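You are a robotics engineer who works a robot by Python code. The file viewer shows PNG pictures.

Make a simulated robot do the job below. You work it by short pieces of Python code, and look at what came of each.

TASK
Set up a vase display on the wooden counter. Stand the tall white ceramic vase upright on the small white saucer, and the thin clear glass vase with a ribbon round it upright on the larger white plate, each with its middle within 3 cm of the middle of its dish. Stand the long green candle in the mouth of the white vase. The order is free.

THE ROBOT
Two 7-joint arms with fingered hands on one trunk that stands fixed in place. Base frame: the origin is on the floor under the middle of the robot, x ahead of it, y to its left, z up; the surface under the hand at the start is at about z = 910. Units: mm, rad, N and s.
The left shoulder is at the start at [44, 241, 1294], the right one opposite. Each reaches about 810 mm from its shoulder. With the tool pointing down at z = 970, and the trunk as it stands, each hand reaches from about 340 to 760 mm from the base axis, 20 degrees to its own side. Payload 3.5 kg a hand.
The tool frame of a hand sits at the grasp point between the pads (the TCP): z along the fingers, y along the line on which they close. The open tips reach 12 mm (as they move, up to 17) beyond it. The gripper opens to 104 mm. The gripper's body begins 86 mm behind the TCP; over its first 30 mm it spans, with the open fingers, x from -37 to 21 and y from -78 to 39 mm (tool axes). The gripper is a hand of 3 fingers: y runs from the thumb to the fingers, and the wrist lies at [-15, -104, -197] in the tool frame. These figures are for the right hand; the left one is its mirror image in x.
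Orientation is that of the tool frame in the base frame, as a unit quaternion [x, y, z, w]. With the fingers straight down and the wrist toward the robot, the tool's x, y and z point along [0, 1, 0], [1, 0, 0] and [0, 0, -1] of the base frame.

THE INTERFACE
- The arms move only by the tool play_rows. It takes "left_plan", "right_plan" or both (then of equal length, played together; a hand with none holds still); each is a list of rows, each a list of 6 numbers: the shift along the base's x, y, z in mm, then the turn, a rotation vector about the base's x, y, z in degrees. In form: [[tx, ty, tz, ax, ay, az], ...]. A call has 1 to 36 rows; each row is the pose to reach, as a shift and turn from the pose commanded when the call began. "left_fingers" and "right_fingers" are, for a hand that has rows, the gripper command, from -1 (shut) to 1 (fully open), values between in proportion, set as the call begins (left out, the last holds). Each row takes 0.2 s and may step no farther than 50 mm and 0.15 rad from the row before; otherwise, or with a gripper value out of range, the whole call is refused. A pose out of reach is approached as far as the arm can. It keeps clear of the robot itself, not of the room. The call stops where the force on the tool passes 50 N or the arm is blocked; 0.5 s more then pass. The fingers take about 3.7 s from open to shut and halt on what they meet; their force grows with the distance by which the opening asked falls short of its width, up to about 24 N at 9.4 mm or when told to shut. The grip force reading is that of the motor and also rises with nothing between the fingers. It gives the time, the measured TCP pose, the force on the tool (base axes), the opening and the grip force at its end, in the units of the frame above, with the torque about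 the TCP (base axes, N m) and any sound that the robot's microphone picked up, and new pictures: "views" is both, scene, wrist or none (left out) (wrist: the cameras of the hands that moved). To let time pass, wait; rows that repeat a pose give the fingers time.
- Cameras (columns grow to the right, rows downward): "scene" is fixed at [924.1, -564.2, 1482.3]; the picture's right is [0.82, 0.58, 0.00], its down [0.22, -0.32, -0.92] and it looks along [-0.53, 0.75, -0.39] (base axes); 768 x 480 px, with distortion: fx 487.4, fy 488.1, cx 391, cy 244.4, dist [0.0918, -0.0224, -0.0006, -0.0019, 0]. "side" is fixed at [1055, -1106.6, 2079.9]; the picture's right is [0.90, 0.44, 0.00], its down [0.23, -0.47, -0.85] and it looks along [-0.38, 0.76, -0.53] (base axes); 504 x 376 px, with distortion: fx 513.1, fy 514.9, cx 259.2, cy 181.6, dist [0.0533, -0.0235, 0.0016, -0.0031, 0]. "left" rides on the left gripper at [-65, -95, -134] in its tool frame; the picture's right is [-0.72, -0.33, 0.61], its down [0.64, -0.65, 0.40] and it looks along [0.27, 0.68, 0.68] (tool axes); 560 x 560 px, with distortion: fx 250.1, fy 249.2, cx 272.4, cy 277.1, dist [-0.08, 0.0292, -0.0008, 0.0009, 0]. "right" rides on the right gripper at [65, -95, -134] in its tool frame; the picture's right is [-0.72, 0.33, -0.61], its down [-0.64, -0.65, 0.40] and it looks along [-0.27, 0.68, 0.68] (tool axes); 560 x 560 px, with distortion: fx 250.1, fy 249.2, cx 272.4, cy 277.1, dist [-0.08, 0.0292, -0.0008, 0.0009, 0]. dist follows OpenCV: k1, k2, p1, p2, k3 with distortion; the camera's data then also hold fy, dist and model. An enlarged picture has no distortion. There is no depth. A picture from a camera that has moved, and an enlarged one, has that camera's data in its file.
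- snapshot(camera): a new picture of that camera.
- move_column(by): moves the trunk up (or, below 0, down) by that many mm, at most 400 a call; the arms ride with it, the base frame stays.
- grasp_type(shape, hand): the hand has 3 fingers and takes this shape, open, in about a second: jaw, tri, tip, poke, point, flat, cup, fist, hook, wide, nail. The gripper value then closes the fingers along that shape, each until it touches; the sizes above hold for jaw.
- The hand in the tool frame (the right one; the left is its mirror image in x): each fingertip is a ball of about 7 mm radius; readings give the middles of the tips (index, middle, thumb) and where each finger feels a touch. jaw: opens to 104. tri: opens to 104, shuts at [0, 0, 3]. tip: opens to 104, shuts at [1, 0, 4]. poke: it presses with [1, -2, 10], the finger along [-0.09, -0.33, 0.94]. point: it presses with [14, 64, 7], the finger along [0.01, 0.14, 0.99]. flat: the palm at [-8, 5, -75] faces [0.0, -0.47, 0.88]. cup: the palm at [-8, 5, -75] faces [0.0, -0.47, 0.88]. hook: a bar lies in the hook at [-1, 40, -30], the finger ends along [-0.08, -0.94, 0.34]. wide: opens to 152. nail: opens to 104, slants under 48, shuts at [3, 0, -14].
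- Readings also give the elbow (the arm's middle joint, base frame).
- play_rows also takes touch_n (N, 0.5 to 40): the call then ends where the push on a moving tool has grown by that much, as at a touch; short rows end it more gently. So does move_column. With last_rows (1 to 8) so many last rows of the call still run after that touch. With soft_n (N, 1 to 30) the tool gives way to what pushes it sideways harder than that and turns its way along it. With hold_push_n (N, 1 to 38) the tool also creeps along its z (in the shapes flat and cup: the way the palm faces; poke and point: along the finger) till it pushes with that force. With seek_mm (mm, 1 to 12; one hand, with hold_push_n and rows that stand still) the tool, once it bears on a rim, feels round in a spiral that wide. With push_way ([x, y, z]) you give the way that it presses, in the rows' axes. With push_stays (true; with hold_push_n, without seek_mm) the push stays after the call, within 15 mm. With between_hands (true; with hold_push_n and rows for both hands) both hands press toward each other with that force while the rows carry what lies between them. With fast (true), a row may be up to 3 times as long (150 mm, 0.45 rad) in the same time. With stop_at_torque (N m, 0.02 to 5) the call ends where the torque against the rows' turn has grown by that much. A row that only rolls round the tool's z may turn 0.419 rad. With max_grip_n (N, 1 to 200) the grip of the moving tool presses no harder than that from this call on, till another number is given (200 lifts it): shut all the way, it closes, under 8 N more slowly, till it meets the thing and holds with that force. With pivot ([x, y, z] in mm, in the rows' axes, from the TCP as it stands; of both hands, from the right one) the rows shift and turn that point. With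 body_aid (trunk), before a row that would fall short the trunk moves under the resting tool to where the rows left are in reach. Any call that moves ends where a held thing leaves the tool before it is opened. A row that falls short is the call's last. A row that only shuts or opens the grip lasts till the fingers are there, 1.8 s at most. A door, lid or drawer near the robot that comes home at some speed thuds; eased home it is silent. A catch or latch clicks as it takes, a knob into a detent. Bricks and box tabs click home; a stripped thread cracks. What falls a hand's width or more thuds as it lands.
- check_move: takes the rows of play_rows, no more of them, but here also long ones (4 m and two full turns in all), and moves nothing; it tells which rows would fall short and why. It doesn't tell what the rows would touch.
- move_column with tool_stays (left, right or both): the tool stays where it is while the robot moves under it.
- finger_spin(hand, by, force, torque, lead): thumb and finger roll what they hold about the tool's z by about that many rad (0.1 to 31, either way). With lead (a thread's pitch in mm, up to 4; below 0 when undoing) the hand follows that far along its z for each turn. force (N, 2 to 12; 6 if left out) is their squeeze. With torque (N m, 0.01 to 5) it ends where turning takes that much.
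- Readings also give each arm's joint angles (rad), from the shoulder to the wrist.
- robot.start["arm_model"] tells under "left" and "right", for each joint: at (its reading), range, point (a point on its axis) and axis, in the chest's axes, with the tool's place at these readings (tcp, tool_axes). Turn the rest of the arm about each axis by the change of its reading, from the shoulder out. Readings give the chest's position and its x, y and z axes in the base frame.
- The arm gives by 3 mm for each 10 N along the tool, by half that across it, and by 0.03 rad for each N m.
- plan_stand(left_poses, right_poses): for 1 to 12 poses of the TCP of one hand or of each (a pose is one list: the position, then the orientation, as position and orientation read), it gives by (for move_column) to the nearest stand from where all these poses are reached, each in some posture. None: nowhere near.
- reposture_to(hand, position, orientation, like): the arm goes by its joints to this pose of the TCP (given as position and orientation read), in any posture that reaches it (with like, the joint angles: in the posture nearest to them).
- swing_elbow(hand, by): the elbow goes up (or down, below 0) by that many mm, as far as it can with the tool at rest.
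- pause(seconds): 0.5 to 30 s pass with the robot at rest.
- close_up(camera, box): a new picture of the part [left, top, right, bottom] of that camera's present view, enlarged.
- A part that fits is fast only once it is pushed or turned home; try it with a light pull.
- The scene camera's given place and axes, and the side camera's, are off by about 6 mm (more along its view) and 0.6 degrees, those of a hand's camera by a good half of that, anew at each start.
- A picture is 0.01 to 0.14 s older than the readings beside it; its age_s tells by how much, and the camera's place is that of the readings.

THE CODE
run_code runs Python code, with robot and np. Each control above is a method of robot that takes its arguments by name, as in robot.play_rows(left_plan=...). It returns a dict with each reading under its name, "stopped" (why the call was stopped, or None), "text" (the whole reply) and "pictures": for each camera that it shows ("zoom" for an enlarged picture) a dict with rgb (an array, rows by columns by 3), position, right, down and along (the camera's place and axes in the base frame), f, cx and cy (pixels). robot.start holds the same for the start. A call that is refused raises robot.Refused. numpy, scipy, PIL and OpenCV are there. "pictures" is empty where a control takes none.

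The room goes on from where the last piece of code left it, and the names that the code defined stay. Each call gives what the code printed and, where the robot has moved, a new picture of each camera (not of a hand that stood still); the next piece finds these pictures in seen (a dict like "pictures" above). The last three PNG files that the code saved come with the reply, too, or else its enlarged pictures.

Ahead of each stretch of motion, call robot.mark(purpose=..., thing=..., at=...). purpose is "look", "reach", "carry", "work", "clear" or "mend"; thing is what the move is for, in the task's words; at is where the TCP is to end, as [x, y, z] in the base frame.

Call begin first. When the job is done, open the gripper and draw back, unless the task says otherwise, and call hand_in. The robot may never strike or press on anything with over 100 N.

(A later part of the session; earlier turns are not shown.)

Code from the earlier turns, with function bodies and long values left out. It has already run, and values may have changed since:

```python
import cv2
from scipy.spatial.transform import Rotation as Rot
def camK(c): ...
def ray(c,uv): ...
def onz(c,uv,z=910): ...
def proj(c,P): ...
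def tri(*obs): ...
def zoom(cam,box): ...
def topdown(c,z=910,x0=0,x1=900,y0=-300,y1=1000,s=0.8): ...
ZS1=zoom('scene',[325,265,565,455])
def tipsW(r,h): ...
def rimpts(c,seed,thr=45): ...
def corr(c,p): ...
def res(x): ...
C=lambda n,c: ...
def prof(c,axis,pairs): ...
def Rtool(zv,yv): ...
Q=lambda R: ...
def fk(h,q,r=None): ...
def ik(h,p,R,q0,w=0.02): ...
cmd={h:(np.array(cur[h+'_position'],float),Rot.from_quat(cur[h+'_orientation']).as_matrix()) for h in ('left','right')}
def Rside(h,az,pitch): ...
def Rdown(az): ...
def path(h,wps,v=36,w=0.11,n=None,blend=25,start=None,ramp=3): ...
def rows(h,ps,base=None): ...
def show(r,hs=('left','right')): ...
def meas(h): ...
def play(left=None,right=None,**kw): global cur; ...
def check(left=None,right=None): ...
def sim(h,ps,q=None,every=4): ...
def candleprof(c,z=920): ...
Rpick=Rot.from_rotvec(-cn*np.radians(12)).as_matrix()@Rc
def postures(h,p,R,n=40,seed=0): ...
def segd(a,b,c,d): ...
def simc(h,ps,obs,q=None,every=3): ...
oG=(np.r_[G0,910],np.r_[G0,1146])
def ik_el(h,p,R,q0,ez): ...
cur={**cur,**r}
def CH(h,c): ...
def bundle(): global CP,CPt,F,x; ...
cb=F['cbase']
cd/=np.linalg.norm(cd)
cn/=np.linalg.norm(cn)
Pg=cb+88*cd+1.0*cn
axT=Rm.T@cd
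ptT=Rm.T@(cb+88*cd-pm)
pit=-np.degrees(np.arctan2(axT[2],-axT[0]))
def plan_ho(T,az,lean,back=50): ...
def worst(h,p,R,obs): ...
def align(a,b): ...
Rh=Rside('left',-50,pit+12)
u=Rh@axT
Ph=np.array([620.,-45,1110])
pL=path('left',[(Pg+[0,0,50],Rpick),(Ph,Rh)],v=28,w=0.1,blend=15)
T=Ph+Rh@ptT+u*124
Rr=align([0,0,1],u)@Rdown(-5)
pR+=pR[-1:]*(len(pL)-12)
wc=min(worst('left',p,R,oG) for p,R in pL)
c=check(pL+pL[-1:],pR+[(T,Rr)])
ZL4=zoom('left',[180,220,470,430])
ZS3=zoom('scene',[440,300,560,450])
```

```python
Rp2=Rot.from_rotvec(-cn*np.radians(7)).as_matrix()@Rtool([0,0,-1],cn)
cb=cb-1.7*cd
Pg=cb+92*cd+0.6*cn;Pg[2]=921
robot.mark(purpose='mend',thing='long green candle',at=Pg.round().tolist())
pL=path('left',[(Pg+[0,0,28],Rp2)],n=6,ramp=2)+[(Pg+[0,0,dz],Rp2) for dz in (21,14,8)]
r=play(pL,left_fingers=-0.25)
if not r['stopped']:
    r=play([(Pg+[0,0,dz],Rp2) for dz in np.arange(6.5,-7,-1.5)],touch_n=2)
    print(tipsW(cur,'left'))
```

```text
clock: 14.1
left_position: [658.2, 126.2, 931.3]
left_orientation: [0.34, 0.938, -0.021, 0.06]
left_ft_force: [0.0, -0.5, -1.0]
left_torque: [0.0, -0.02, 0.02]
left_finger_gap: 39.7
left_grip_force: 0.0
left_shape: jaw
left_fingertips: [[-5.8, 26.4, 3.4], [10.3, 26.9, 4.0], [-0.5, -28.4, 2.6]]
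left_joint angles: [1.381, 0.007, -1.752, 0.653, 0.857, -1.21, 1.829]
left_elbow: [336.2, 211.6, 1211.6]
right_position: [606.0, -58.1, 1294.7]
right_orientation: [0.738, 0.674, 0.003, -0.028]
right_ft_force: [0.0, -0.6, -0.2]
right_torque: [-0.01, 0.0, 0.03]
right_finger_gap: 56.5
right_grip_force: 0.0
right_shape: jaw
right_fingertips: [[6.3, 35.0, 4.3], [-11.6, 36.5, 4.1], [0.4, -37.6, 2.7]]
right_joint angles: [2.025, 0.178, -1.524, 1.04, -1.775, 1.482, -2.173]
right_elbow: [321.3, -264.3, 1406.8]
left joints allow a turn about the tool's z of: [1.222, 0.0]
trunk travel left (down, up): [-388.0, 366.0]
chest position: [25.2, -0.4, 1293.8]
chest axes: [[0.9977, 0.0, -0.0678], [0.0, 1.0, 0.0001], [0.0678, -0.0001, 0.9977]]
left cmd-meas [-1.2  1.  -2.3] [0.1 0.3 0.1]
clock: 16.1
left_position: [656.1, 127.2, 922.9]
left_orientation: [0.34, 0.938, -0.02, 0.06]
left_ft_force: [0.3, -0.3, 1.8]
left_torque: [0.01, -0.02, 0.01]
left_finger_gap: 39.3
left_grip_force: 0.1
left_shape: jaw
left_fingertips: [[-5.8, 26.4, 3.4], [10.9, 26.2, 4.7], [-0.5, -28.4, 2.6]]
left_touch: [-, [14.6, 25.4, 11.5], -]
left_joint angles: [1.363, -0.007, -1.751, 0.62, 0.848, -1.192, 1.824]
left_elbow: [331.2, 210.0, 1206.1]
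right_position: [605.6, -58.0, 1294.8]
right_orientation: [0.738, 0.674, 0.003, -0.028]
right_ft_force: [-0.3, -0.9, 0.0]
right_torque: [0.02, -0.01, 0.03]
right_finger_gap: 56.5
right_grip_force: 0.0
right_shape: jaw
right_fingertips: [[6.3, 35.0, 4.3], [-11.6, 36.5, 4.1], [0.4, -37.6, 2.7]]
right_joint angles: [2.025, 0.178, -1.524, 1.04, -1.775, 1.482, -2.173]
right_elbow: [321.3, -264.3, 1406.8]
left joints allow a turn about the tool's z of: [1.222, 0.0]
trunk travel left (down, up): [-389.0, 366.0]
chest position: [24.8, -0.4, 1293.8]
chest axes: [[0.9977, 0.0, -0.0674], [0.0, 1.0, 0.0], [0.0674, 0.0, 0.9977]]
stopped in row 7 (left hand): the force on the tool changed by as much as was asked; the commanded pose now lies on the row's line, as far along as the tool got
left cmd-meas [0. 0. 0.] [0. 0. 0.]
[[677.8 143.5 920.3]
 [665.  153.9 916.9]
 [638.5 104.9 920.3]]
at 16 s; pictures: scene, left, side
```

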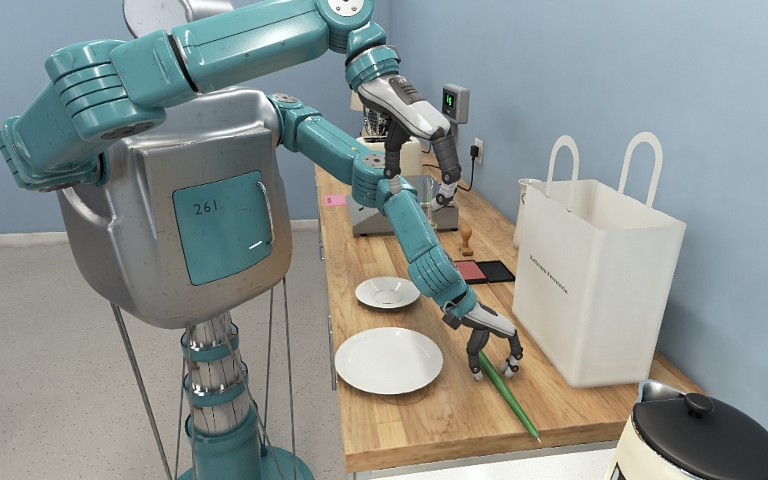

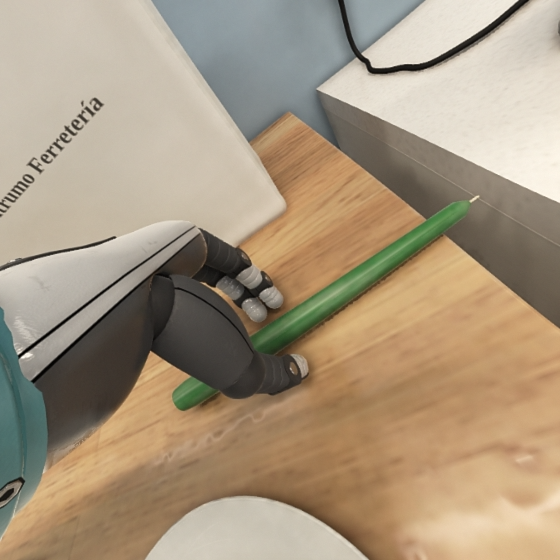

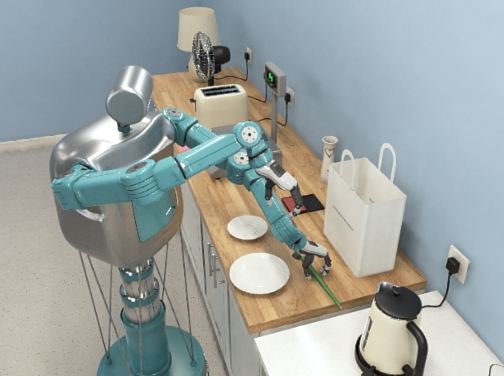

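```python
def brief(r,hs):
    keep=[l for l in r['text'].split('\n') if not any(l.startswith(h) for h in ('left','right') if h not in hs) and not l.startswith(('chest axes','trunk')) and 'allow a turn' not in l and '_shape' not in l]
    print(' | '.join(keep))
def play(left=None,right=None,hs=None,**kw):
    global cur
    pl={h:p for h,p in (('left',left),('right',right)) if p}
    r=robot.play_rows(**{h+'_plan':rows(h,p) for h,p in pl.items()},**kw)
    cur={**cur,**r}
    for h,p in pl.items():
        cmd[h]=p[-1] if not r['stopped'] else meas(h)
    brief(r,hs or list(pl))
    for h in pl: print('  ',h,'cmd-meas',cmd[h][0]-meas(h)[0],np.degrees(Rot.from_matrix(cmd[h][1]@meas(h)[1].T).as_rotvec()))
    return r
Rp3=Rp2@Rot.from_rotvec([-np.radians(6),0,0]).as_matrix()
Pg=np.r_[Pg[:2],922.2]
print(Pg+np.array([[-5.7,16,3.7],[11.1,16.5,4.8],[0.2,-17,3.2]])@Rp3.T)
pL=path('left',[(Pg+[0,0,0.5],Rp3)],n=3,ramp=1)
r=play(pL,left_fingers=-0.5)
r=play([(Pg,Rp3)]*4,left_fingers=-1,max_grip_n=6)
print(tipsW(cur,'left'))
```

```text
[[671.9 135.9 920.9]
 [659.6 147.  917.8]
 [646.7 114.2 917.3]]
clock: 17.1 | left_position: [656.3, 129.1, 921.9] | left_orientation: [0.336, 0.938, 0.027, 0.074] | left_ft_force: [-0.2, 0.2, -0.2] | left_torque: [-0.02, -0.01, -0.01] | left_finger_gap: 26.1 | left_grip_force: 0.1 | left_fingertips: [[-4.3, 16.5, 3.7], [10.8, 17.4, 3.3], [-0.1, -14.1, 0.7]] | left_touch: [[-4.7, 9.5, 3.3], [10.8, 10.4, 2.6], [0.1, -9.2, 1.4]] | left_joint angles: [1.356, -0.031, -1.803, 0.639, 0.768, -1.232, 1.915] | left_elbow: [332.9, 201.6, 1203.6] | chest position: [25.3, -0.3, 1293.8]
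   left cmd-meas [ 0.7 -1.9  0.8] [ 0.1 -0.2  0. ]
clock: 18.4 | left_position: [656.8, 128.7, 922.4] | left_orientation: [0.336, 0.938, 0.026, 0.075] | left_ft_force: [0.4, 0.0, 2.6] | left_mean force: [0.68, -0.03, 2.63] | left_torque: [-0.02, -0.01, 0.03] | left_finger_gap: 18.3 | left_grip_force: 6.3 | left_fingertips: [[-5.4, 15.2, 3.8], [11.2, 16.0, 3.3], [0.6, -15.5, 2.0]] | left_touch: [[-5.0, 10.1, 3.9], [11.2, 10.5, 2.7], [1.8, -10.3, 5.2]] | left_joint angles: [1.328, -0.033, -1.726, 0.621, 0.7, -1.241, 1.888] | left_elbow: [329.6, 202.7, 1198.0] | chest position: [24.3, -1.0, 1295.2]
   left cmd-meas [ 0.2 -1.5 -0.2] [ 0.3 -0.1  0. ]
[[671.1 137.  920.8]
 [658.8 148.2 919.3]
 [646.9 117.1 918.8]]
at 18 s; pictures: scene, left, side
```

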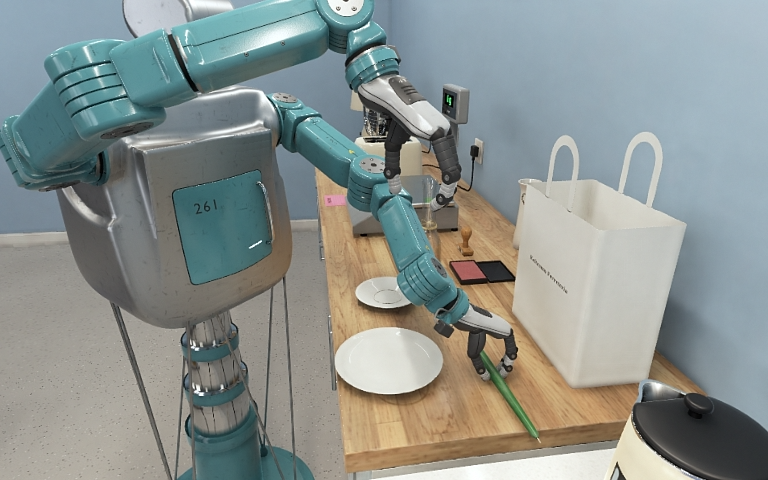

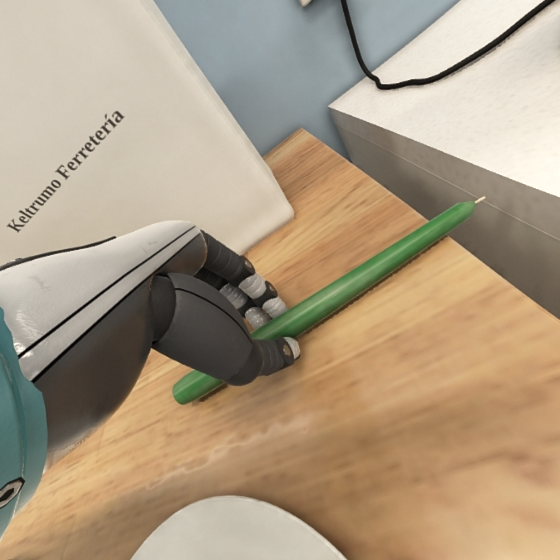

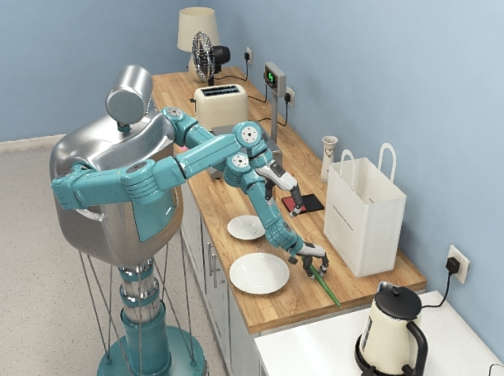

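```python
robot.mark(purpose='carry',thing='long green candle',at=Ph.tolist())
r=play([(Pg+[0,0,dz],Rp3) for dz in (2,5,9,14,18,20)])
```

```text
clock: 19.9 | left_position: [656.5, 128.2, 942.6] | left_orientation: [0.336, 0.938, 0.027, 0.074] | left_ft_force: [-0.1, 0.6, -1.6] | left_torque: [0.02, -0.01, 0.0] | left_finger_gap: 18.0 | left_grip_force: 6.0 | left_fingertips: [[-5.4, 15.2, 3.8], [11.2, 16.0, 3.3], [0.6, -15.5, 2.0]] | left_touch: [[-4.8, 10.4, 4.2], [10.9, 9.7, 3.2], [0.2, -9.4, 3.4]] | left_joint angles: [1.365, 0.009, -1.71, 0.719, 0.703, -1.299, 1.895] | left_elbow: [336.0, 217.2, 1208.2] | chest position: [24.5, -0.8, 1295.2]
   left cmd-meas [ 0.5 -1.  -0.4] [ 0.1 -0.2  0. ]
at 20 s; pictures: scene, left, side
```

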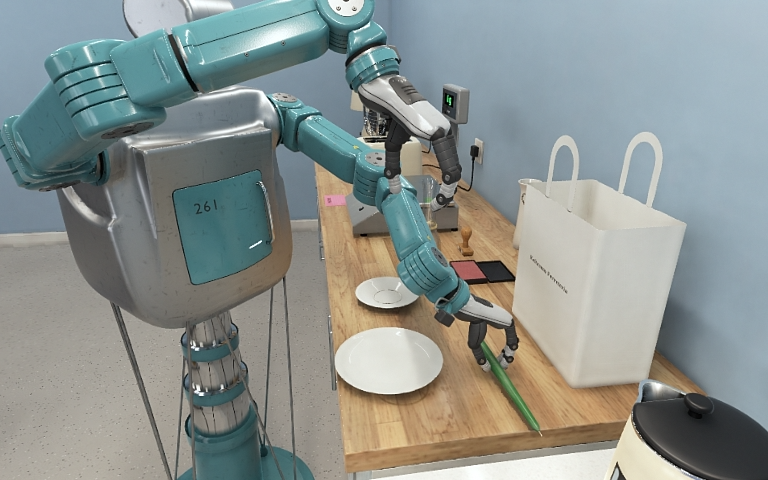

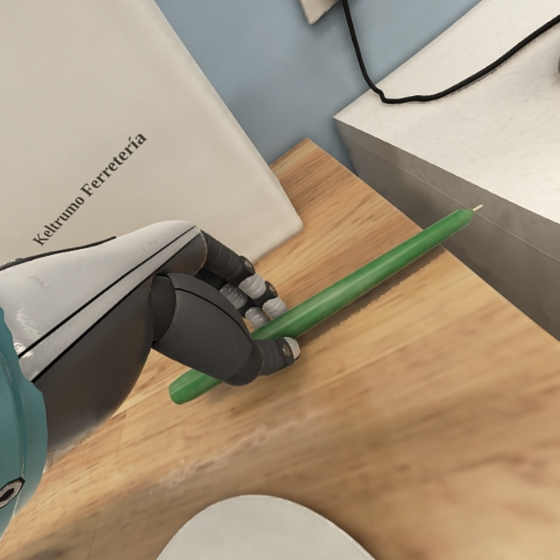

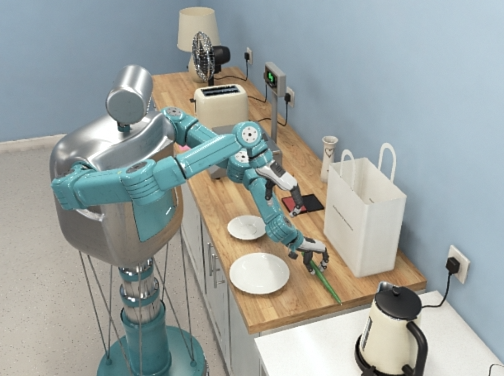

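```python
def greenline(c):
    im=np.asarray(c['rgb']).astype(int);m=((im[...,1]>im[...,0]+10)&(im[...,1]>im[...,2]+15)).astype(np.uint8)
    m=cv2.morphologyEx(m,cv2.MORPH_OPEN,np.ones((3,3)))
    v,u=np.nonzero(m);P=np.c_[u,v].astype(float);mu=P.mean(0);d=np.linalg.svd(P-mu,full_matrices=False)[2][0];d*=np.sign(d[0]);s=(P-mu)@d
    return P[s<s.min()+12].mean(0),P[s>s.max()-12].mean(0)
a=greenline(seen['left'])
r=robot.pause(seconds=1.5);cur={**cur,**r};brief(r,['left'])
b=greenline(robot.snapshot(camera='left')['pictures']['left']);print(a,b)
ZS4=zoom('scene',[440,310,560,440])
```

```text
clock: 21.4 | left_position: [656.6, 128.2, 942.4] | left_orientation: [0.336, 0.938, 0.027, 0.074] | left_ft_force: [-0.2, -1.3, -1.0] | left_mean force: [-0.14, 0.13, -0.46] | left_torque: [0.02, 0.02, 0.05] | left_finger_gap: 18.0 | left_grip_force: 5.8 | left_fingertips: [[-5.4, 15.2, 3.8], [11.2, 16.0, 3.3], [0.6, -15.5, 2.0]] | left_touch: [[-5.3, 10.1, 4.1], [11.4, 10.6, 2.9], [0.3, -8.9, 3.5]] | left_joint angles: [1.363, 0.009, -1.71, 0.717, 0.703, -1.299, 1.895] | left_elbow: [336.0, 217.2, 1208.2] | chest position: [24.5, -0.9, 1295.2]
(array([176.5, 393.3]), array([466.4, 214. ])) (array([176.5, 393.4]), array([466.4, 214. ]))
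at 21 s; pictures: scene, side, 130_zoom.png
```

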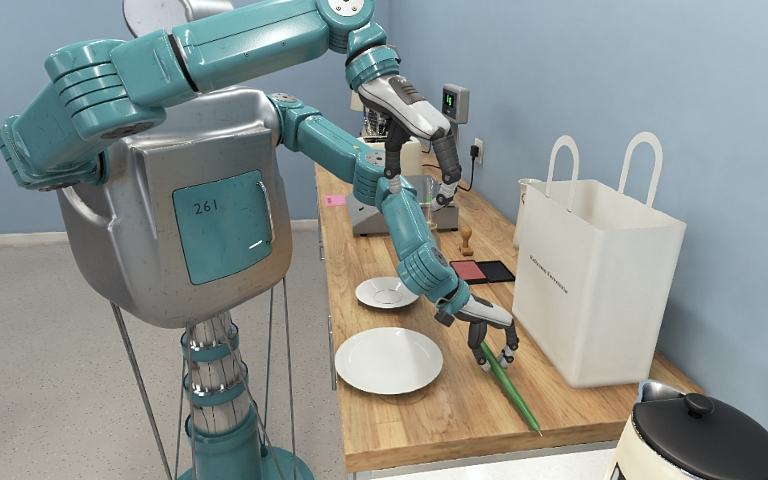

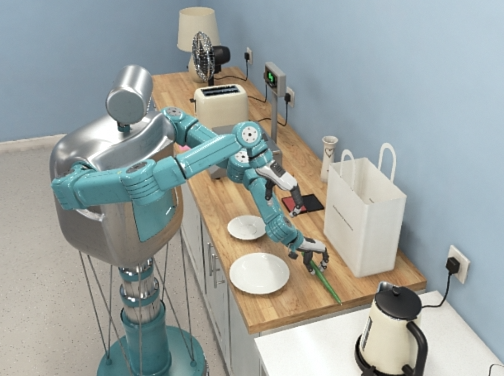

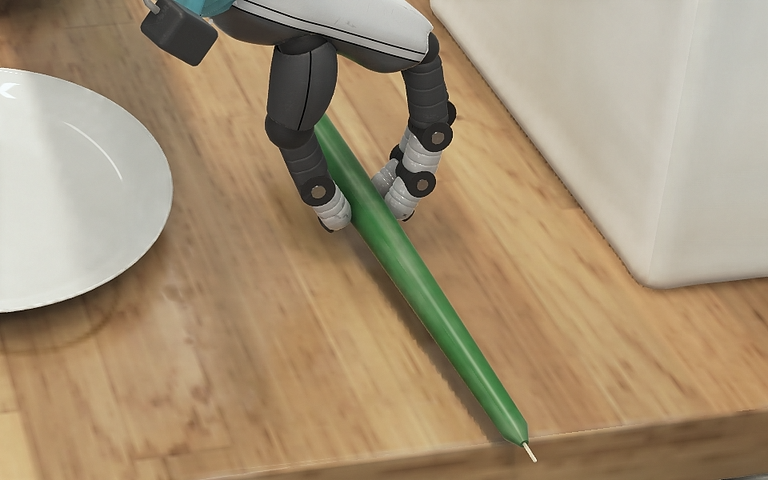

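```python
pm,Rm=meas('left')
LC=CH('left',robot.snapshot(camera='left')['pictures']['left'])
wk,e=tri((LC,(482.5,205)),(C('scene',ZS4),(535,461)));print(wk,e)
ptT=np.array([0.5,0.3,3.9]);wT=Rm.T@(wk-pm);axT=(wT-ptT)/np.linalg.norm(wT-ptT);Lw=np.linalg.norm(wT-ptT)
pit=-np.degrees(np.arctan2(axT[2],-axT[0]));print(wT,axT.round(3).tolist(),Lw,pit)
Rh=Rside('left',-50,pit+12);u=Rh@axT;Ph=np.array([620.,-45,1110])
pL=path('left',[(Pg+[0,0,45],Rp3),(Ph,Rh)],v=20,w=0.075,blend=15,ramp=4)
T=Ph+Rh@ptT+u*(Lw-36);Rr=align([0,0,1],u)@Rdown(-5)
pR=path('right',[(T+u*68,Rr)],n=12);pR+=pR[-1:]*(len(pL)-12)
wc=min(worst('left',p,R,oG) for p,R in pL);print(wc,T,len(pL))
c=check(pL+pL[-1:],pR+[(T,Rr)])
if 'every row is in reach' in c['text'] and wc>115 and -20<pit<-5:
    r=play(pL,pR)
```

```text
[777.7  29.9 928.3] [0.6, 0.6]
[-153.1   -1.4   32.8] [-0.983, -0.011, 0.185] 156.30247540867518 -10.659757992704437
139.48633744688394 [ 637.8  -67.8 1227.1] 25
every row is in reach
left fingertips at the last pose, as now bent (base frame): [[635.0, -38.0, 1116.0], [635.0, -37.0, 1099.0], [610.0, -55.0, 1110.0]]
right fingertips at the last pose, as now bent (base frame): [[673.0, -65.0, 1219.0], [672.0, -81.0, 1216.0], [601.0, -65.0, 1229.0]]
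clock: 26.9 | left_position: [619.5, -44.6, 1110.1] | left_orientation: [0.302, 0.649, -0.297, 0.632] | left_ft_force: [0.3, 0.9, -1.1] | left_torque: [0.02, -0.01, 0.0] | left_finger_gap: 17.7 | left_grip_force: 6.6 | left_fingertips: [[-5.4, 15.2, 3.8], [11.2, 16.0, 3.3], [0.6, -15.5, 2.0]] | left_touch: [[-4.8, 8.5, 5.0], [11.2, 10.3, 3.4], [0.1, -9.2, 3.2]] | left_joint angles: [0.792, 0.178, -1.061, 1.51, -0.675, -0.822, 2.883] | left_elbow: [252.1, 267.7, 1076.1] | right_position: [647.8, -79.7, 1292.7] | right_orientation: [0.734, 0.671, 0.009, -0.101] | right_ft_force: [-0.4, -1.5, -0.2] | right_torque: [0.03, 0.02, -0.01] | right_finger_gap: 56.5 | right_grip_force: 0.0 | right_fingertips: [[6.3, 35.0, 4.3], [-11.6, 36.5, 4.1], [0.4, -37.6, 2.7]] | right_joint angles: [1.983, 0.051, -1.459, 0.557, -1.681, 1.435, -2.484] | right_elbow: [330.7, -227.6, 1397.9] | chest position: [24.9, -0.2, 1294.9]
   left cmd-meas [ 0.5 -0.4 -0.1] [ 0.1 -0.2  0.1]
   right cmd-meas [-1.5  0.6  0.9] [0.4 0.1 0.1]
at 27 s; pictures: scene, right, left, side
```

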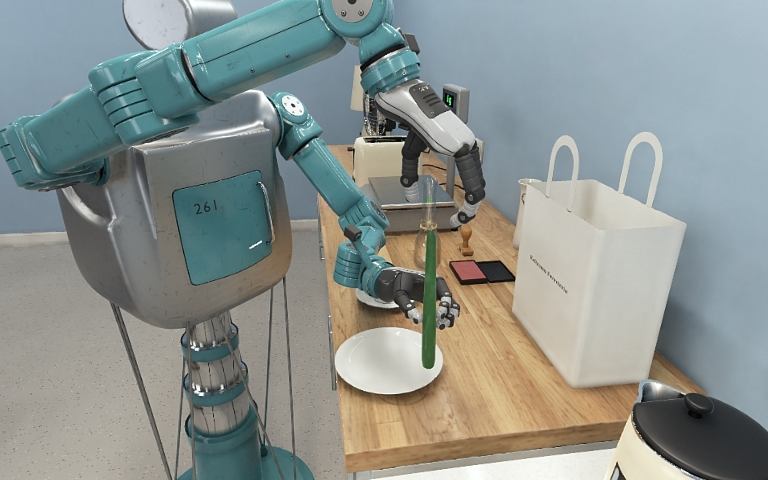

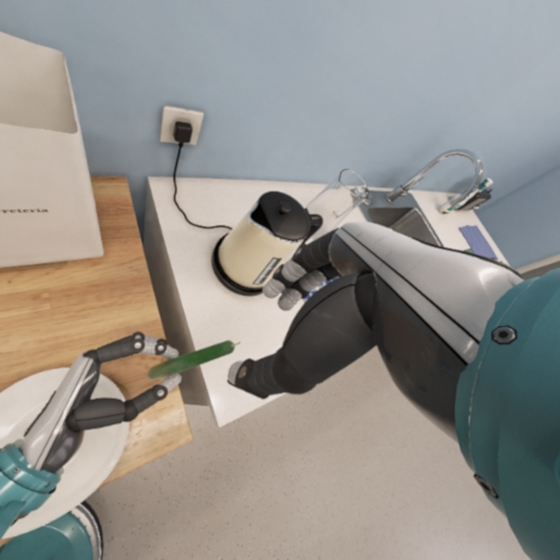

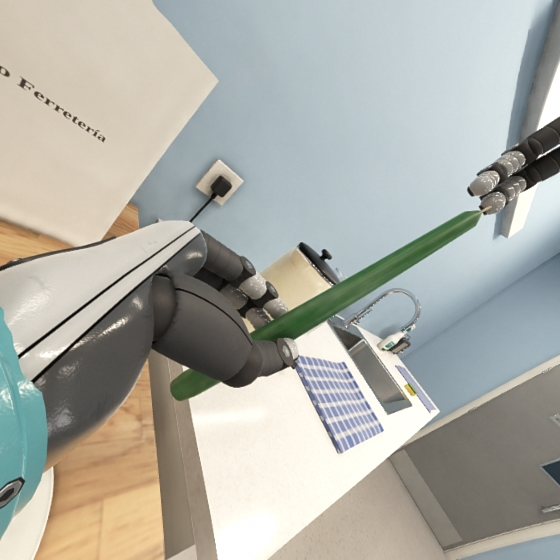

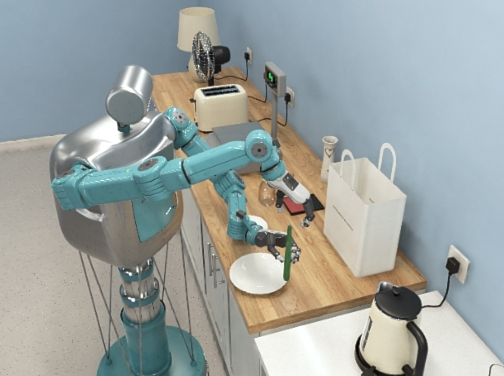

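```python
ZR3=zoom('right',[130,240,330,420]);ZS5=zoom('scene',[380,165,490,265]);ZL5=zoom('left',[420,150,560,290])
TR=tipsW(cur,'right');TL=tipsW(cur,'left')
for c in (ZR3,CH('right',ZR3),C('scene',ZS5),CH('left',ZL5)): print(proj(c,TR).tolist(),proj(c,TL).round().tolist())
```

```text
[[398.3101384731131, 155.8257532172609], [442.77697740061683, 189.29611970730863], [314.7991440973799, 391.83410613148413]] [[121.0, 340.0], [115.0, 345.0], [126.0, 415.0]]
[[397.29070240640465, 163.35863561329623], [440.9499549915515, 195.87680218374607], [315.5249623276775, 394.7541830262641]] [[126.0, 343.0], [119.0, 348.0], [131.0, 416.0]]
[[527.777952952585, 249.54758637289763], [491.19736746291187, 280.88317800458327], [278.0072509034071, 155.26466710576312]] [[404.0, 723.0], [404.0, 769.0], [299.0, 741.0]]
[[231.22159064070217, 155.0295393617132], [275.12552011389994, 230.96255900826156], [710.978698737713, 25.248763995383]] [[-539.0, 634.0], [-601.0, 680.0], [-510.0, 783.0]]
at 27 s; pictures: 136_zoom.png, 137_zoom.png, 138_zoom.png
```

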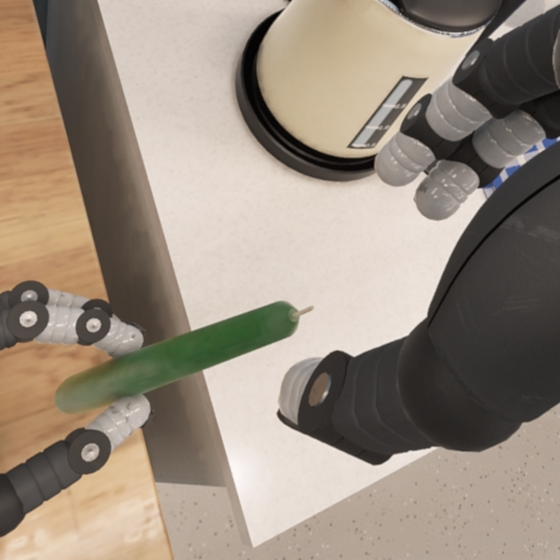

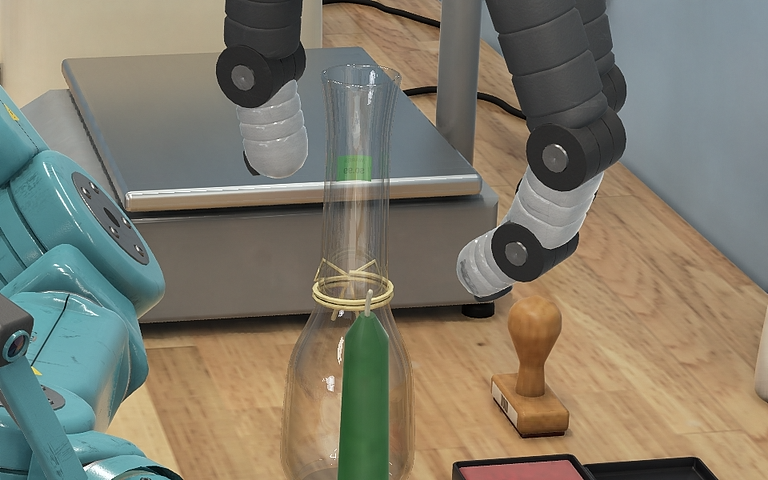

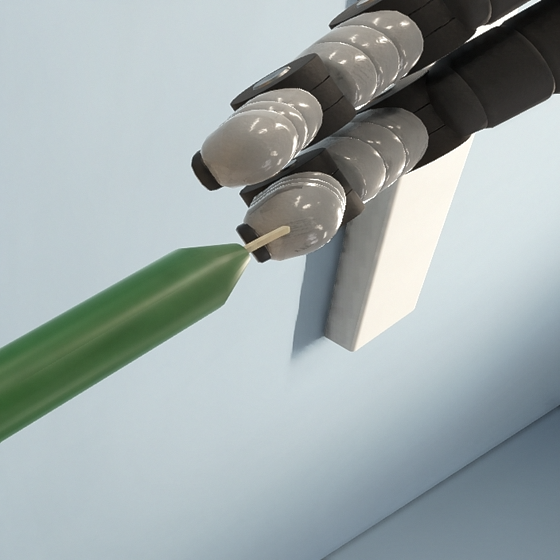

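```python
cs=(CH('right',ZR3),C('scene',ZS5),CH('left',ZL5))
tip,e=tri(*zip(cs,[(294,315),(367,312),(246,248)]));print(tip,e)
mid,e=tri(*zip(cs,[(440,196),(484,268),(277,228)]));print('middle tip seen',mid,e,TR[1])
idx,e=tri((cs[0],(398,163)),(cs[2],(233,154)));print('index seen',idx,e,TR[0])
tip,e=tri((cs[0],(294,315)),(cs[2],(246,248)));print(tip,e)
pm,Rm=meas('left');g=pm+Rm@np.array([0.5,0.2,4.5]);u=(tip-g)/np.linalg.norm(tip-g);print(u.round(3).tolist(),np.linalg.norm(tip-g))
Rr=align([0,0,1],u)@Rdown(-5)
T=tip-(idx-TR[0])-Rr@np.array([-2.6,0.8,-23]);print(T)
pR=path('right',[(T,Rr)],v=14,ramp=2)
robot.mark(purpose='reach',thing='long green candle',at=T.round().tolist())
r=play(right=pR,right_fingers=-0.42,hs=['left','right'])
ZR4=zoom('right',[200,240,380,400]);ZS6=zoom('scene',[385,200,485,285]);ZL6=zoom('left',[400,140,560,300])
```

```text
[ 636.2  -72.7 1256.5] [0.5, 0.4, 0.8]
middle tip seen [ 680.6  -92.6 1283.4] [0.4, 1.4, 1.4] [ 682.2  -93.3 1282. ]
index seen [ 682.5  -75.6 1285. ] [0.0, 0.0] [ 682.5  -75.6 1284.7]
[ 636.1  -72.8 1256.1] [0.6, 0.6]
[0.091, -0.166, 0.982] 149.32405387333364
[ 633.5  -66.2 1233.7]
clock: 28.7 | left_position: [619.6, -44.3, 1109.9] | left_orientation: [0.302, 0.649, -0.297, 0.632] | left_ft_force: [-0.5, -0.3, -0.5] | left_torque: [-0.03, -0.02, 0.04] | left_finger_gap: 16.4 | left_grip_force: 5.8 | left_fingertips: [[-5.4, 15.2, 3.8], [11.2, 16.0, 3.3], [-0.2, -15.6, 3.4]] | left_touch: [[-5.4, 8.6, 5.6], [10.9, 10.1, 3.4], [0.3, -9.3, 2.4]] | left_joint angles: [0.792, 0.18, -1.063, 1.51, -0.675, -0.822, 2.885] | left_elbow: [252.6, 271.2, 1077.4] | right_position: [633.2, -66.3, 1234.1] | right_orientation: [0.735, 0.671, 0.024, -0.093] | right_ft_force: [0.3, 0.3, 0.3] | right_torque: [-0.01, -0.01, -0.01] | right_finger_gap: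 28.6 | right_grip_force: 0.0 | right_fingertips: [[6.5, 21.8, 4.0], [-11.4, 21.1, 4.4], [-0.1, -21.8, 3.2]] | right_joint angles: [1.885, 0.218, -1.51, 0.984, -1.758, 1.34, -2.21] | right_elbow: [332.8, -275.6, 1371.9] | chest position: [25.1, 0.2, 1294.8]
   right cmd-meas [ 0.3  0.1 -0.4] [-0.1  0.1  0.2]
at 29 s; pictures: scene, right, side, 140_zoom.png, 141_zoom.png, 142_zoom.png
```

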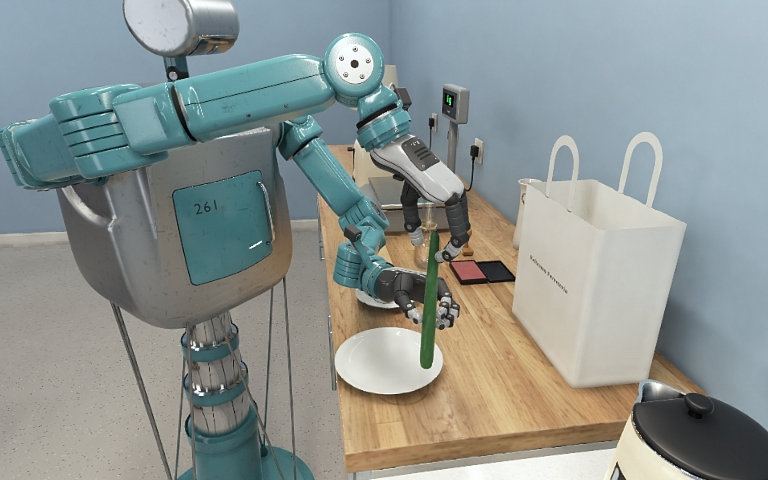

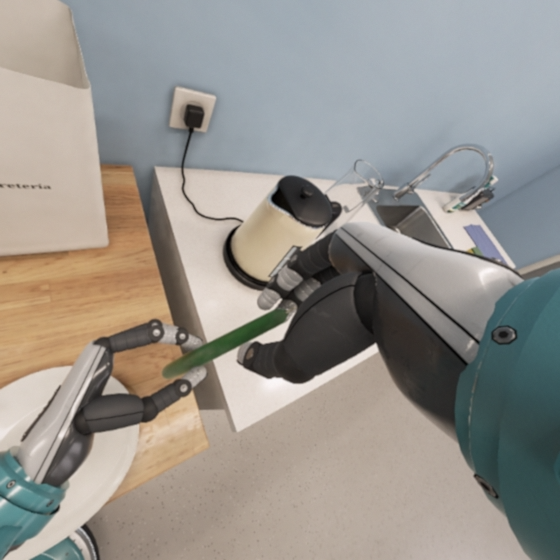

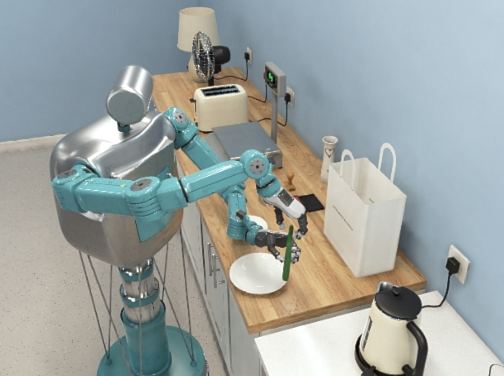

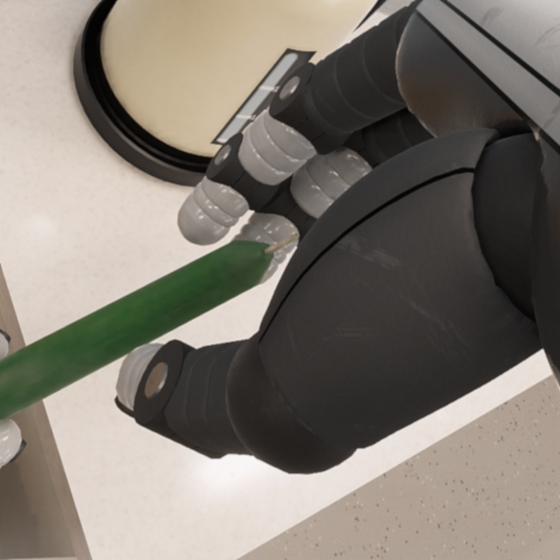

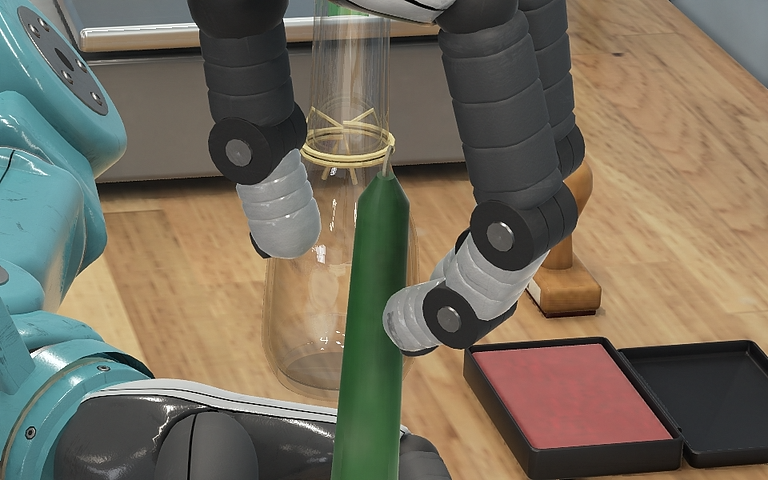

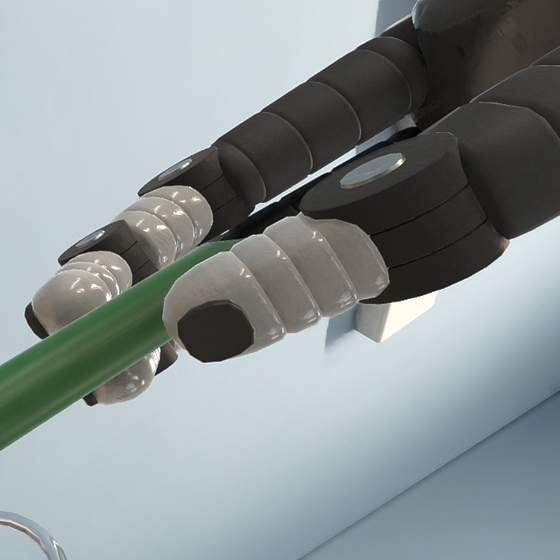

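```python
tip2,e=tri((CH('right',ZR4),(268,250)),(C('scene',ZS6),(386,176)))
pr,Rrm=meas('right');u2=(tip2-g)/np.linalg.norm(tip2-g)
a=Rrm.T@(tip2-pr);d=Rrm.T@u2;c4=a+d*(4-a[2])/d[2]
off=np.clip(np.r_[c4[:2]-[-2.6,0.8],0],-6,6)
T=pr+Rrm@off
r=play(right=[(T,Rr)]*6,right_fingers=-1,max_grip_n=6,hs=['left','right'])
print(tip2,e,a,c4)
```

```text
clock: 30.4 | left_position: [619.4, -44.6, 1109.9] | left_orientation: [0.302, 0.649, -0.297, 0.632] | left_ft_force: [-0.8, 0.5, -0.4] | left_mean force: [-0.09, -0.01, -0.64] | left_torque: [0.01, -0.01, 0.0] | left_finger_gap: 16.4 | left_grip_force: 5.8 | left_fingertips: [[-5.4, 15.2, 3.8], [11.2, 16.0, 3.3], [-0.2, -15.6, 3.4]] | left_touch: [[-5.8, 8.5, 4.5], [10.4, 9.7, 3.4], [-0.2, -9.4, 2.9]] | left_joint angles: [0.792, 0.178, -1.063, 1.51, -0.675, -0.822, 2.885] | left_elbow: [254.4, 269.8, 1075.7] | right_position: [636.4, -64.1, 1233.4] | right_orientation: [0.734, 0.672, 0.023, -0.092] | right_ft_force: [-0.1, -0.8, 0.5] | right_mean force: [0.11, -0.01, 0.19] | right_torque: [0.0, -0.05, 0.0] | right_finger_gap: 2.7 | right_grip_force: 4.1 | right_fingertips: [[7.0, 7.2, 4.3], [-10.4, 10.3, 4.7], [0.6, -9.8, 2.5]] | right_touch: [[1.2, 4.7, 3.8], [-7.9, 5.2, 4.9], [-1.0, -3.8, 4.4]] | right_joint angles: [1.885, 0.199, -1.508, 0.948, -1.756, 1.337, -2.227] | right_elbow: [333.5, -274.8, 1370.3] | chest position: [25.0, -0.1, 1294.8]
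   right cmd-meas [0.7 0.2 0.8] [0.  0.1 0.1]
[ 640.4  -69.6 1255.4] [0.1, 0.1] [  0.8   5.2 -22.1] [0.2 4.5 4. ]
at 30 s; pictures: scene, right, side
```

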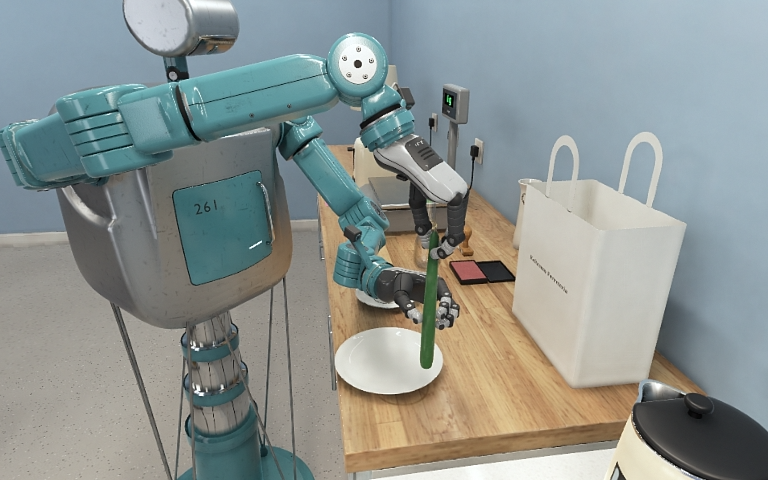

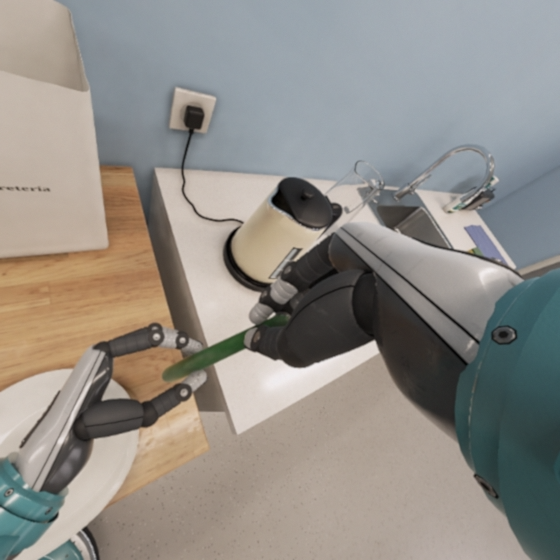

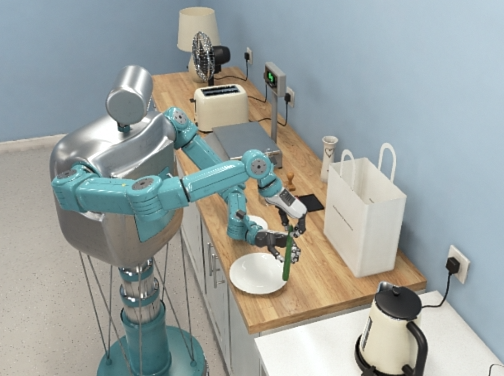

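```python
r=robot.pause(seconds=0.5);cur={**cur,**r};brief(r,['left','right'])
ZR4=zoom('right',[215,265,335,375]);ZS6=zoom('scene',[385,200,485,285]);ZL6=zoom('left',[410,165,530,285])
```

```text
clock: 30.9 | left_position: [619.5, -44.6, 1109.9] | left_orientation: [0.302, 0.649, -0.297, 0.632] | left_ft_force: [0.0, 0.7, -0.6] | left_mean force: [-0.13, 0.2, -0.86] | left_torque: [0.0, 0.02, -0.03] | left_finger_gap: 16.6 | left_grip_force: 6.3 | left_fingertips: [[-5.4, 15.2, 3.8], [11.2, 16.0, 3.3], [-0.2, -15.6, 3.4]] | left_touch: [[-5.1, 9.2, 4.4], [10.4, 9.9, 3.3], [0.3, -9.8, 3.3]] | left_joint angles: [0.792, 0.18, -1.063, 1.51, -0.675, -0.822, 2.885] | left_elbow: [252.5, 269.4, 1077.7] | right_position: [636.5, -64.2, 1233.4] | right_orientation: [0.734, 0.672, 0.023, -0.092] | right_ft_force: [-0.7, -0.7, 0.4] | right_mean force: [-0.18, -0.29, 0.4] | right_torque: [-0.01, -0.04, 0.02] | right_finger_gap: 2.6 | right_grip_force: 4.9 | right_fingertips: [[5.6, 8.7, 3.7], [-10.4, 10.3, 4.7], [0.6, -9.8, 2.5]] | right_touch: [[1.8, 5.0, 3.2], [-7.8, 6.4, 5.4], [-1.8, -4.6, 4.6]] | right_joint angles: [1.885, 0.199, -1.508, 0.948, -1.756, 1.337, -2.227] | right_elbow: [333.5, -274.8, 1370.3] | chest position: [25.0, -0.1, 1294.8]
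at 31 s; pictures: scene, side, 147_zoom.png, 148_zoom.png, 149_zoom.png
```

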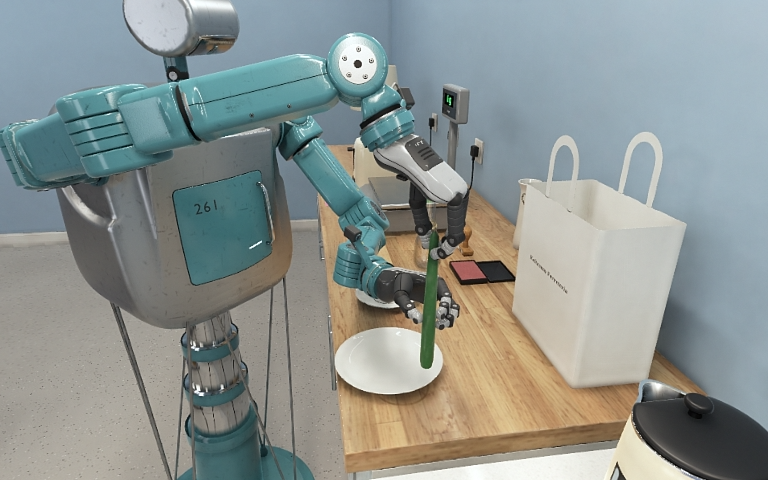

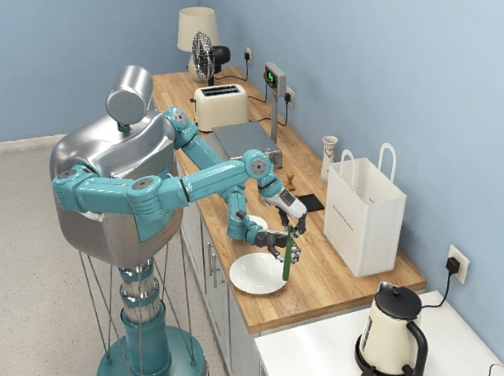

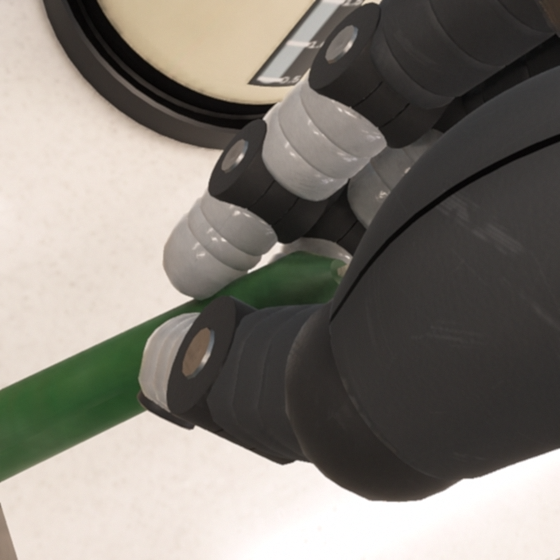

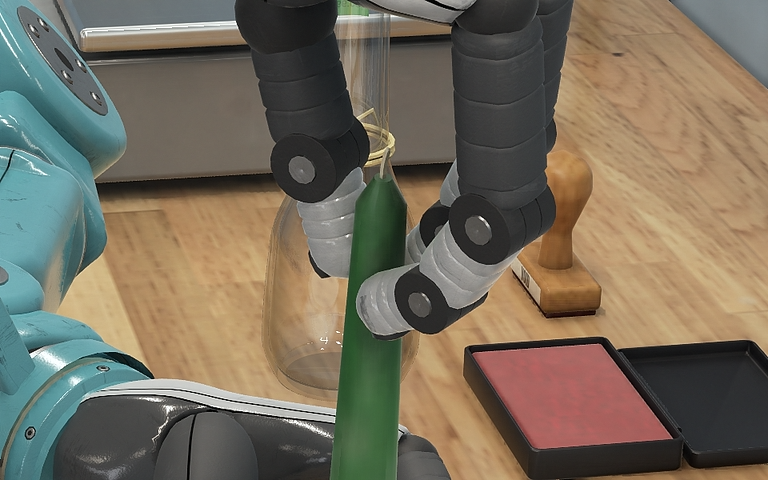

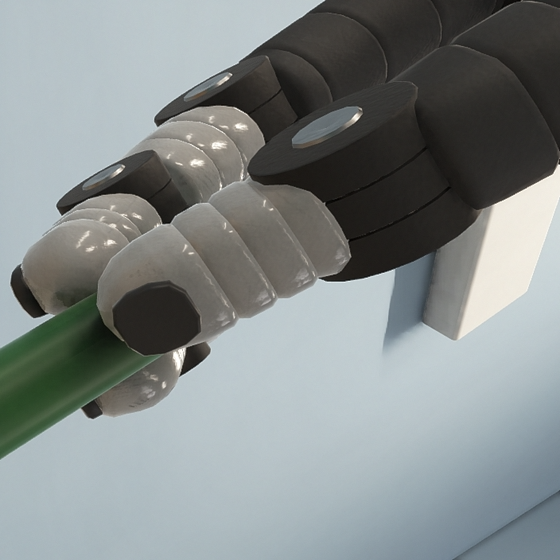

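```python
T=cmd['right'][0];robot.mark(purpose='carry',thing='long green candle',at=(T+u*2).round().tolist())
r=play(right=[(T+u*1,Rr)]+[(T+u*2,Rr)]*4,hs=['left','right'])
```

```text
clock: 32.1 | left_position: [619.6, -44.7, 1110.5] | left_orientation: [0.302, 0.649, -0.297, 0.632] | left_ft_force: [0.3, -0.8, 2.0] | left_mean force: [0.03, -0.5, 1.56] | left_torque: [-0.03, 0.01, -0.01] | left_finger_gap: 17.0 | left_grip_force: 5.9 | left_fingertips: [[-5.4, 15.2, 3.8], [11.2, 16.0, 3.3], [0.2, -15.2, 2.2]] | left_touch: [[-4.9, 10.0, 5.0], [11.4, 10.0, 3.3], [-0.8, -9.9, 3.4]] | left_joint angles: [0.792, 0.178, -1.061, 1.51, -0.674, -0.822, 2.883] | left_elbow: [254.9, 266.3, 1076.5] | right_position: [637.8, -63.6, 1234.5] | right_orientation: [0.734, 0.672, 0.023, -0.092] | right_ft_force: [-0.6, 0.6, -3.3] | right_mean force: [-0.41, 0.31, -2.01] | right_torque: [0.01, 0.0, 0.0] | right_finger_gap: 1.6 | right_grip_force: 5.4 | right_fingertips: [[5.8, 7.4, 3.8], [-11.7, 9.9, 5.5], [0.6, -9.8, 2.5]] | right_touch: [[1.5, 4.3, 3.5], [-7.6, 6.2, 5.2], [-2.2, -3.9, 3.7]] | right_joint angles: [1.887, 0.195, -1.508, 0.939, -1.752, 1.339, -2.232] | right_elbow: [338.9, -267.5, 1368.1] | chest position: [25.0, -0.1, 1294.8]
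   right cmd-meas [-0.5 -0.6  1.6] [0.  0.1 0.1]
at 32 s; pictures: scene, side
```

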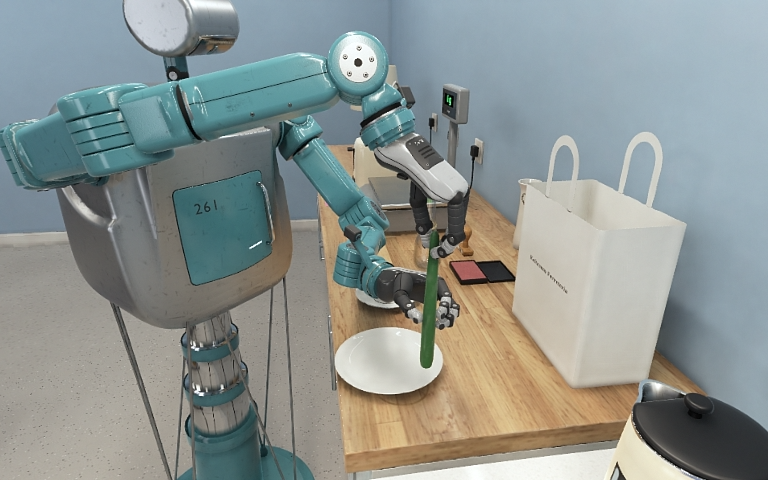

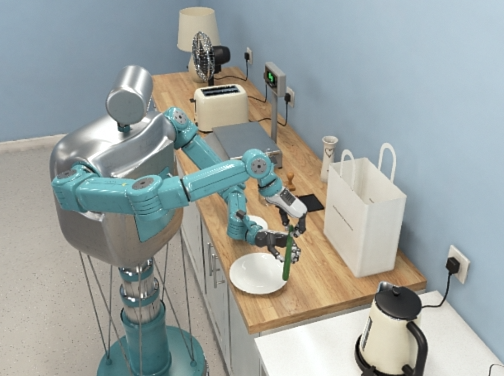

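```python
SA=np.array([335.8,249.7]);PL=np.array([485.,47.3]);G0=np.array([319.3,453.3]);W0=np.array([477.8,725.7])
for az in (30,45,60,75,90):
    ps=[(np.r_[SA,1350],Rdown(az)),(np.r_[SA,1250],Rdown(az)),(np.r_[SA,1135],Rdown(az))]
    print(az,robot.check_move(right_plan=rows('right',ps))['text'].split('\n')[0][:260])
    print('   stand',robot.plan_stand(right_poses=[p.tolist()+Q(R) for p,R in ps])['text'])
    q=np.array(cur['right_joint angles'])
    for p,R in ps:
        for k in range(3): q,e=ik('right',p,R,q)
        print('     ',p[2],'e%.0f'%e,q.round(2).tolist(),fk('right',q)[2][3])
```

```text
30 right hand would fall short: row 1, 3 (row 1: joint 2 at its end (1 is at the shoulder); short by 10.0 mm and 0.017 rad; the last pose is in reach with the trunk moved by -100.0 mm; with body_aid the robot looks for a place from which the rows are in reach)
   stand by: None
      1350.0 e5 [2.52, -0.4, -1.57, 1.06, -1.24, 1.28, -2.11] [ 214.2  -96.4 1499.2]
      1250.0 e1 [2.28, -0.4, -1.57, 1.3, -1.55, 1.26, -1.87] [ 259.2  -96.4 1451.9]
      1135.0 e4 [1.82, -0.4, -1.57, 1.46, -2.04, 1.37, -1.72] [ 307.1  -96.4 1341.3]
45 every row is in reach
   stand by: 0.0
      1350.0 e0 [2.24, -0.4, -1.25, 1.06, -1.57, 1.42, -2.34] [ 260.   -97.7 1452. ]
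      1250.0 e0 [2.07, -0.35, -1.42, 1.34, -1.71, 1.29, -2.14] [ 292.1 -111.8 1412.3]
      1135.0 e0 [1.89, -0.35, -1.63, 1.48, -1.92, 1.15, -1.95] [ 310.6 -110.8 1359.7]
60 every row is in reach
   stand by: 0.0
      1350.0 e0 [2.18, -0.37, -1.22, 1.05, -1.49, 1.35, -2.63] [ 272.3 -106.7 1442.4]
      1250.0 e0 [2.01, -0.3, -1.39, 1.34, -1.64, 1.2, -2.44] [ 303.8 -123.9 1399.2]
      1135.0 e0 [1.82, -0.29, -1.6, 1.48, -1.86, 1.04, -2.29] [ 321.2 -126.9 1344. ]
75 every row is in reach
   stand by: 0.0
      1350.0 e0 [2.1, -0.39, -1.13, 0.98, -1.46, 1.37, -2.95] [ 281.  -103.  1424.5]
      1250.0 e0 [1.9, -0.3, -1.3, 1.28, -1.59, 1.21, -2.8] [ 313.4 -124.8 1373.1]
      1135.0 e0 [1.7, -0.26, -1.5, 1.42, -1.78, 1.04, -2.7] [ 328.  -134.3 1313.4]
90 right hand would fall short: row 1, 2, 3 (row 1: joint 7 at its end (1 is at the shoulder); short by 72.0 mm and 0.279 rad; another posture of the arm reaches the last pose; with body_aid the robot looks for a place from which the rows are in reach)
   stand by: None
      1350.0 e32 [1.96, -0.35, -1.02, 1.15, -1.57, 1.39, -3.0] [ 301.4 -115.4 1395.1]
      1250.0 e19 [1.83, -0.29, -1.25, 1.31, -1.57, 1.21, -3.0] [ 319.9 -129.7 1356.1]
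      1135.0 e11 [1.75, -0.25, -1.55, 1.39, -1.57, 0.93, -3.0] [ 328.6 -138.9 1325.1]
at 32 s; pictures: scene, side
```

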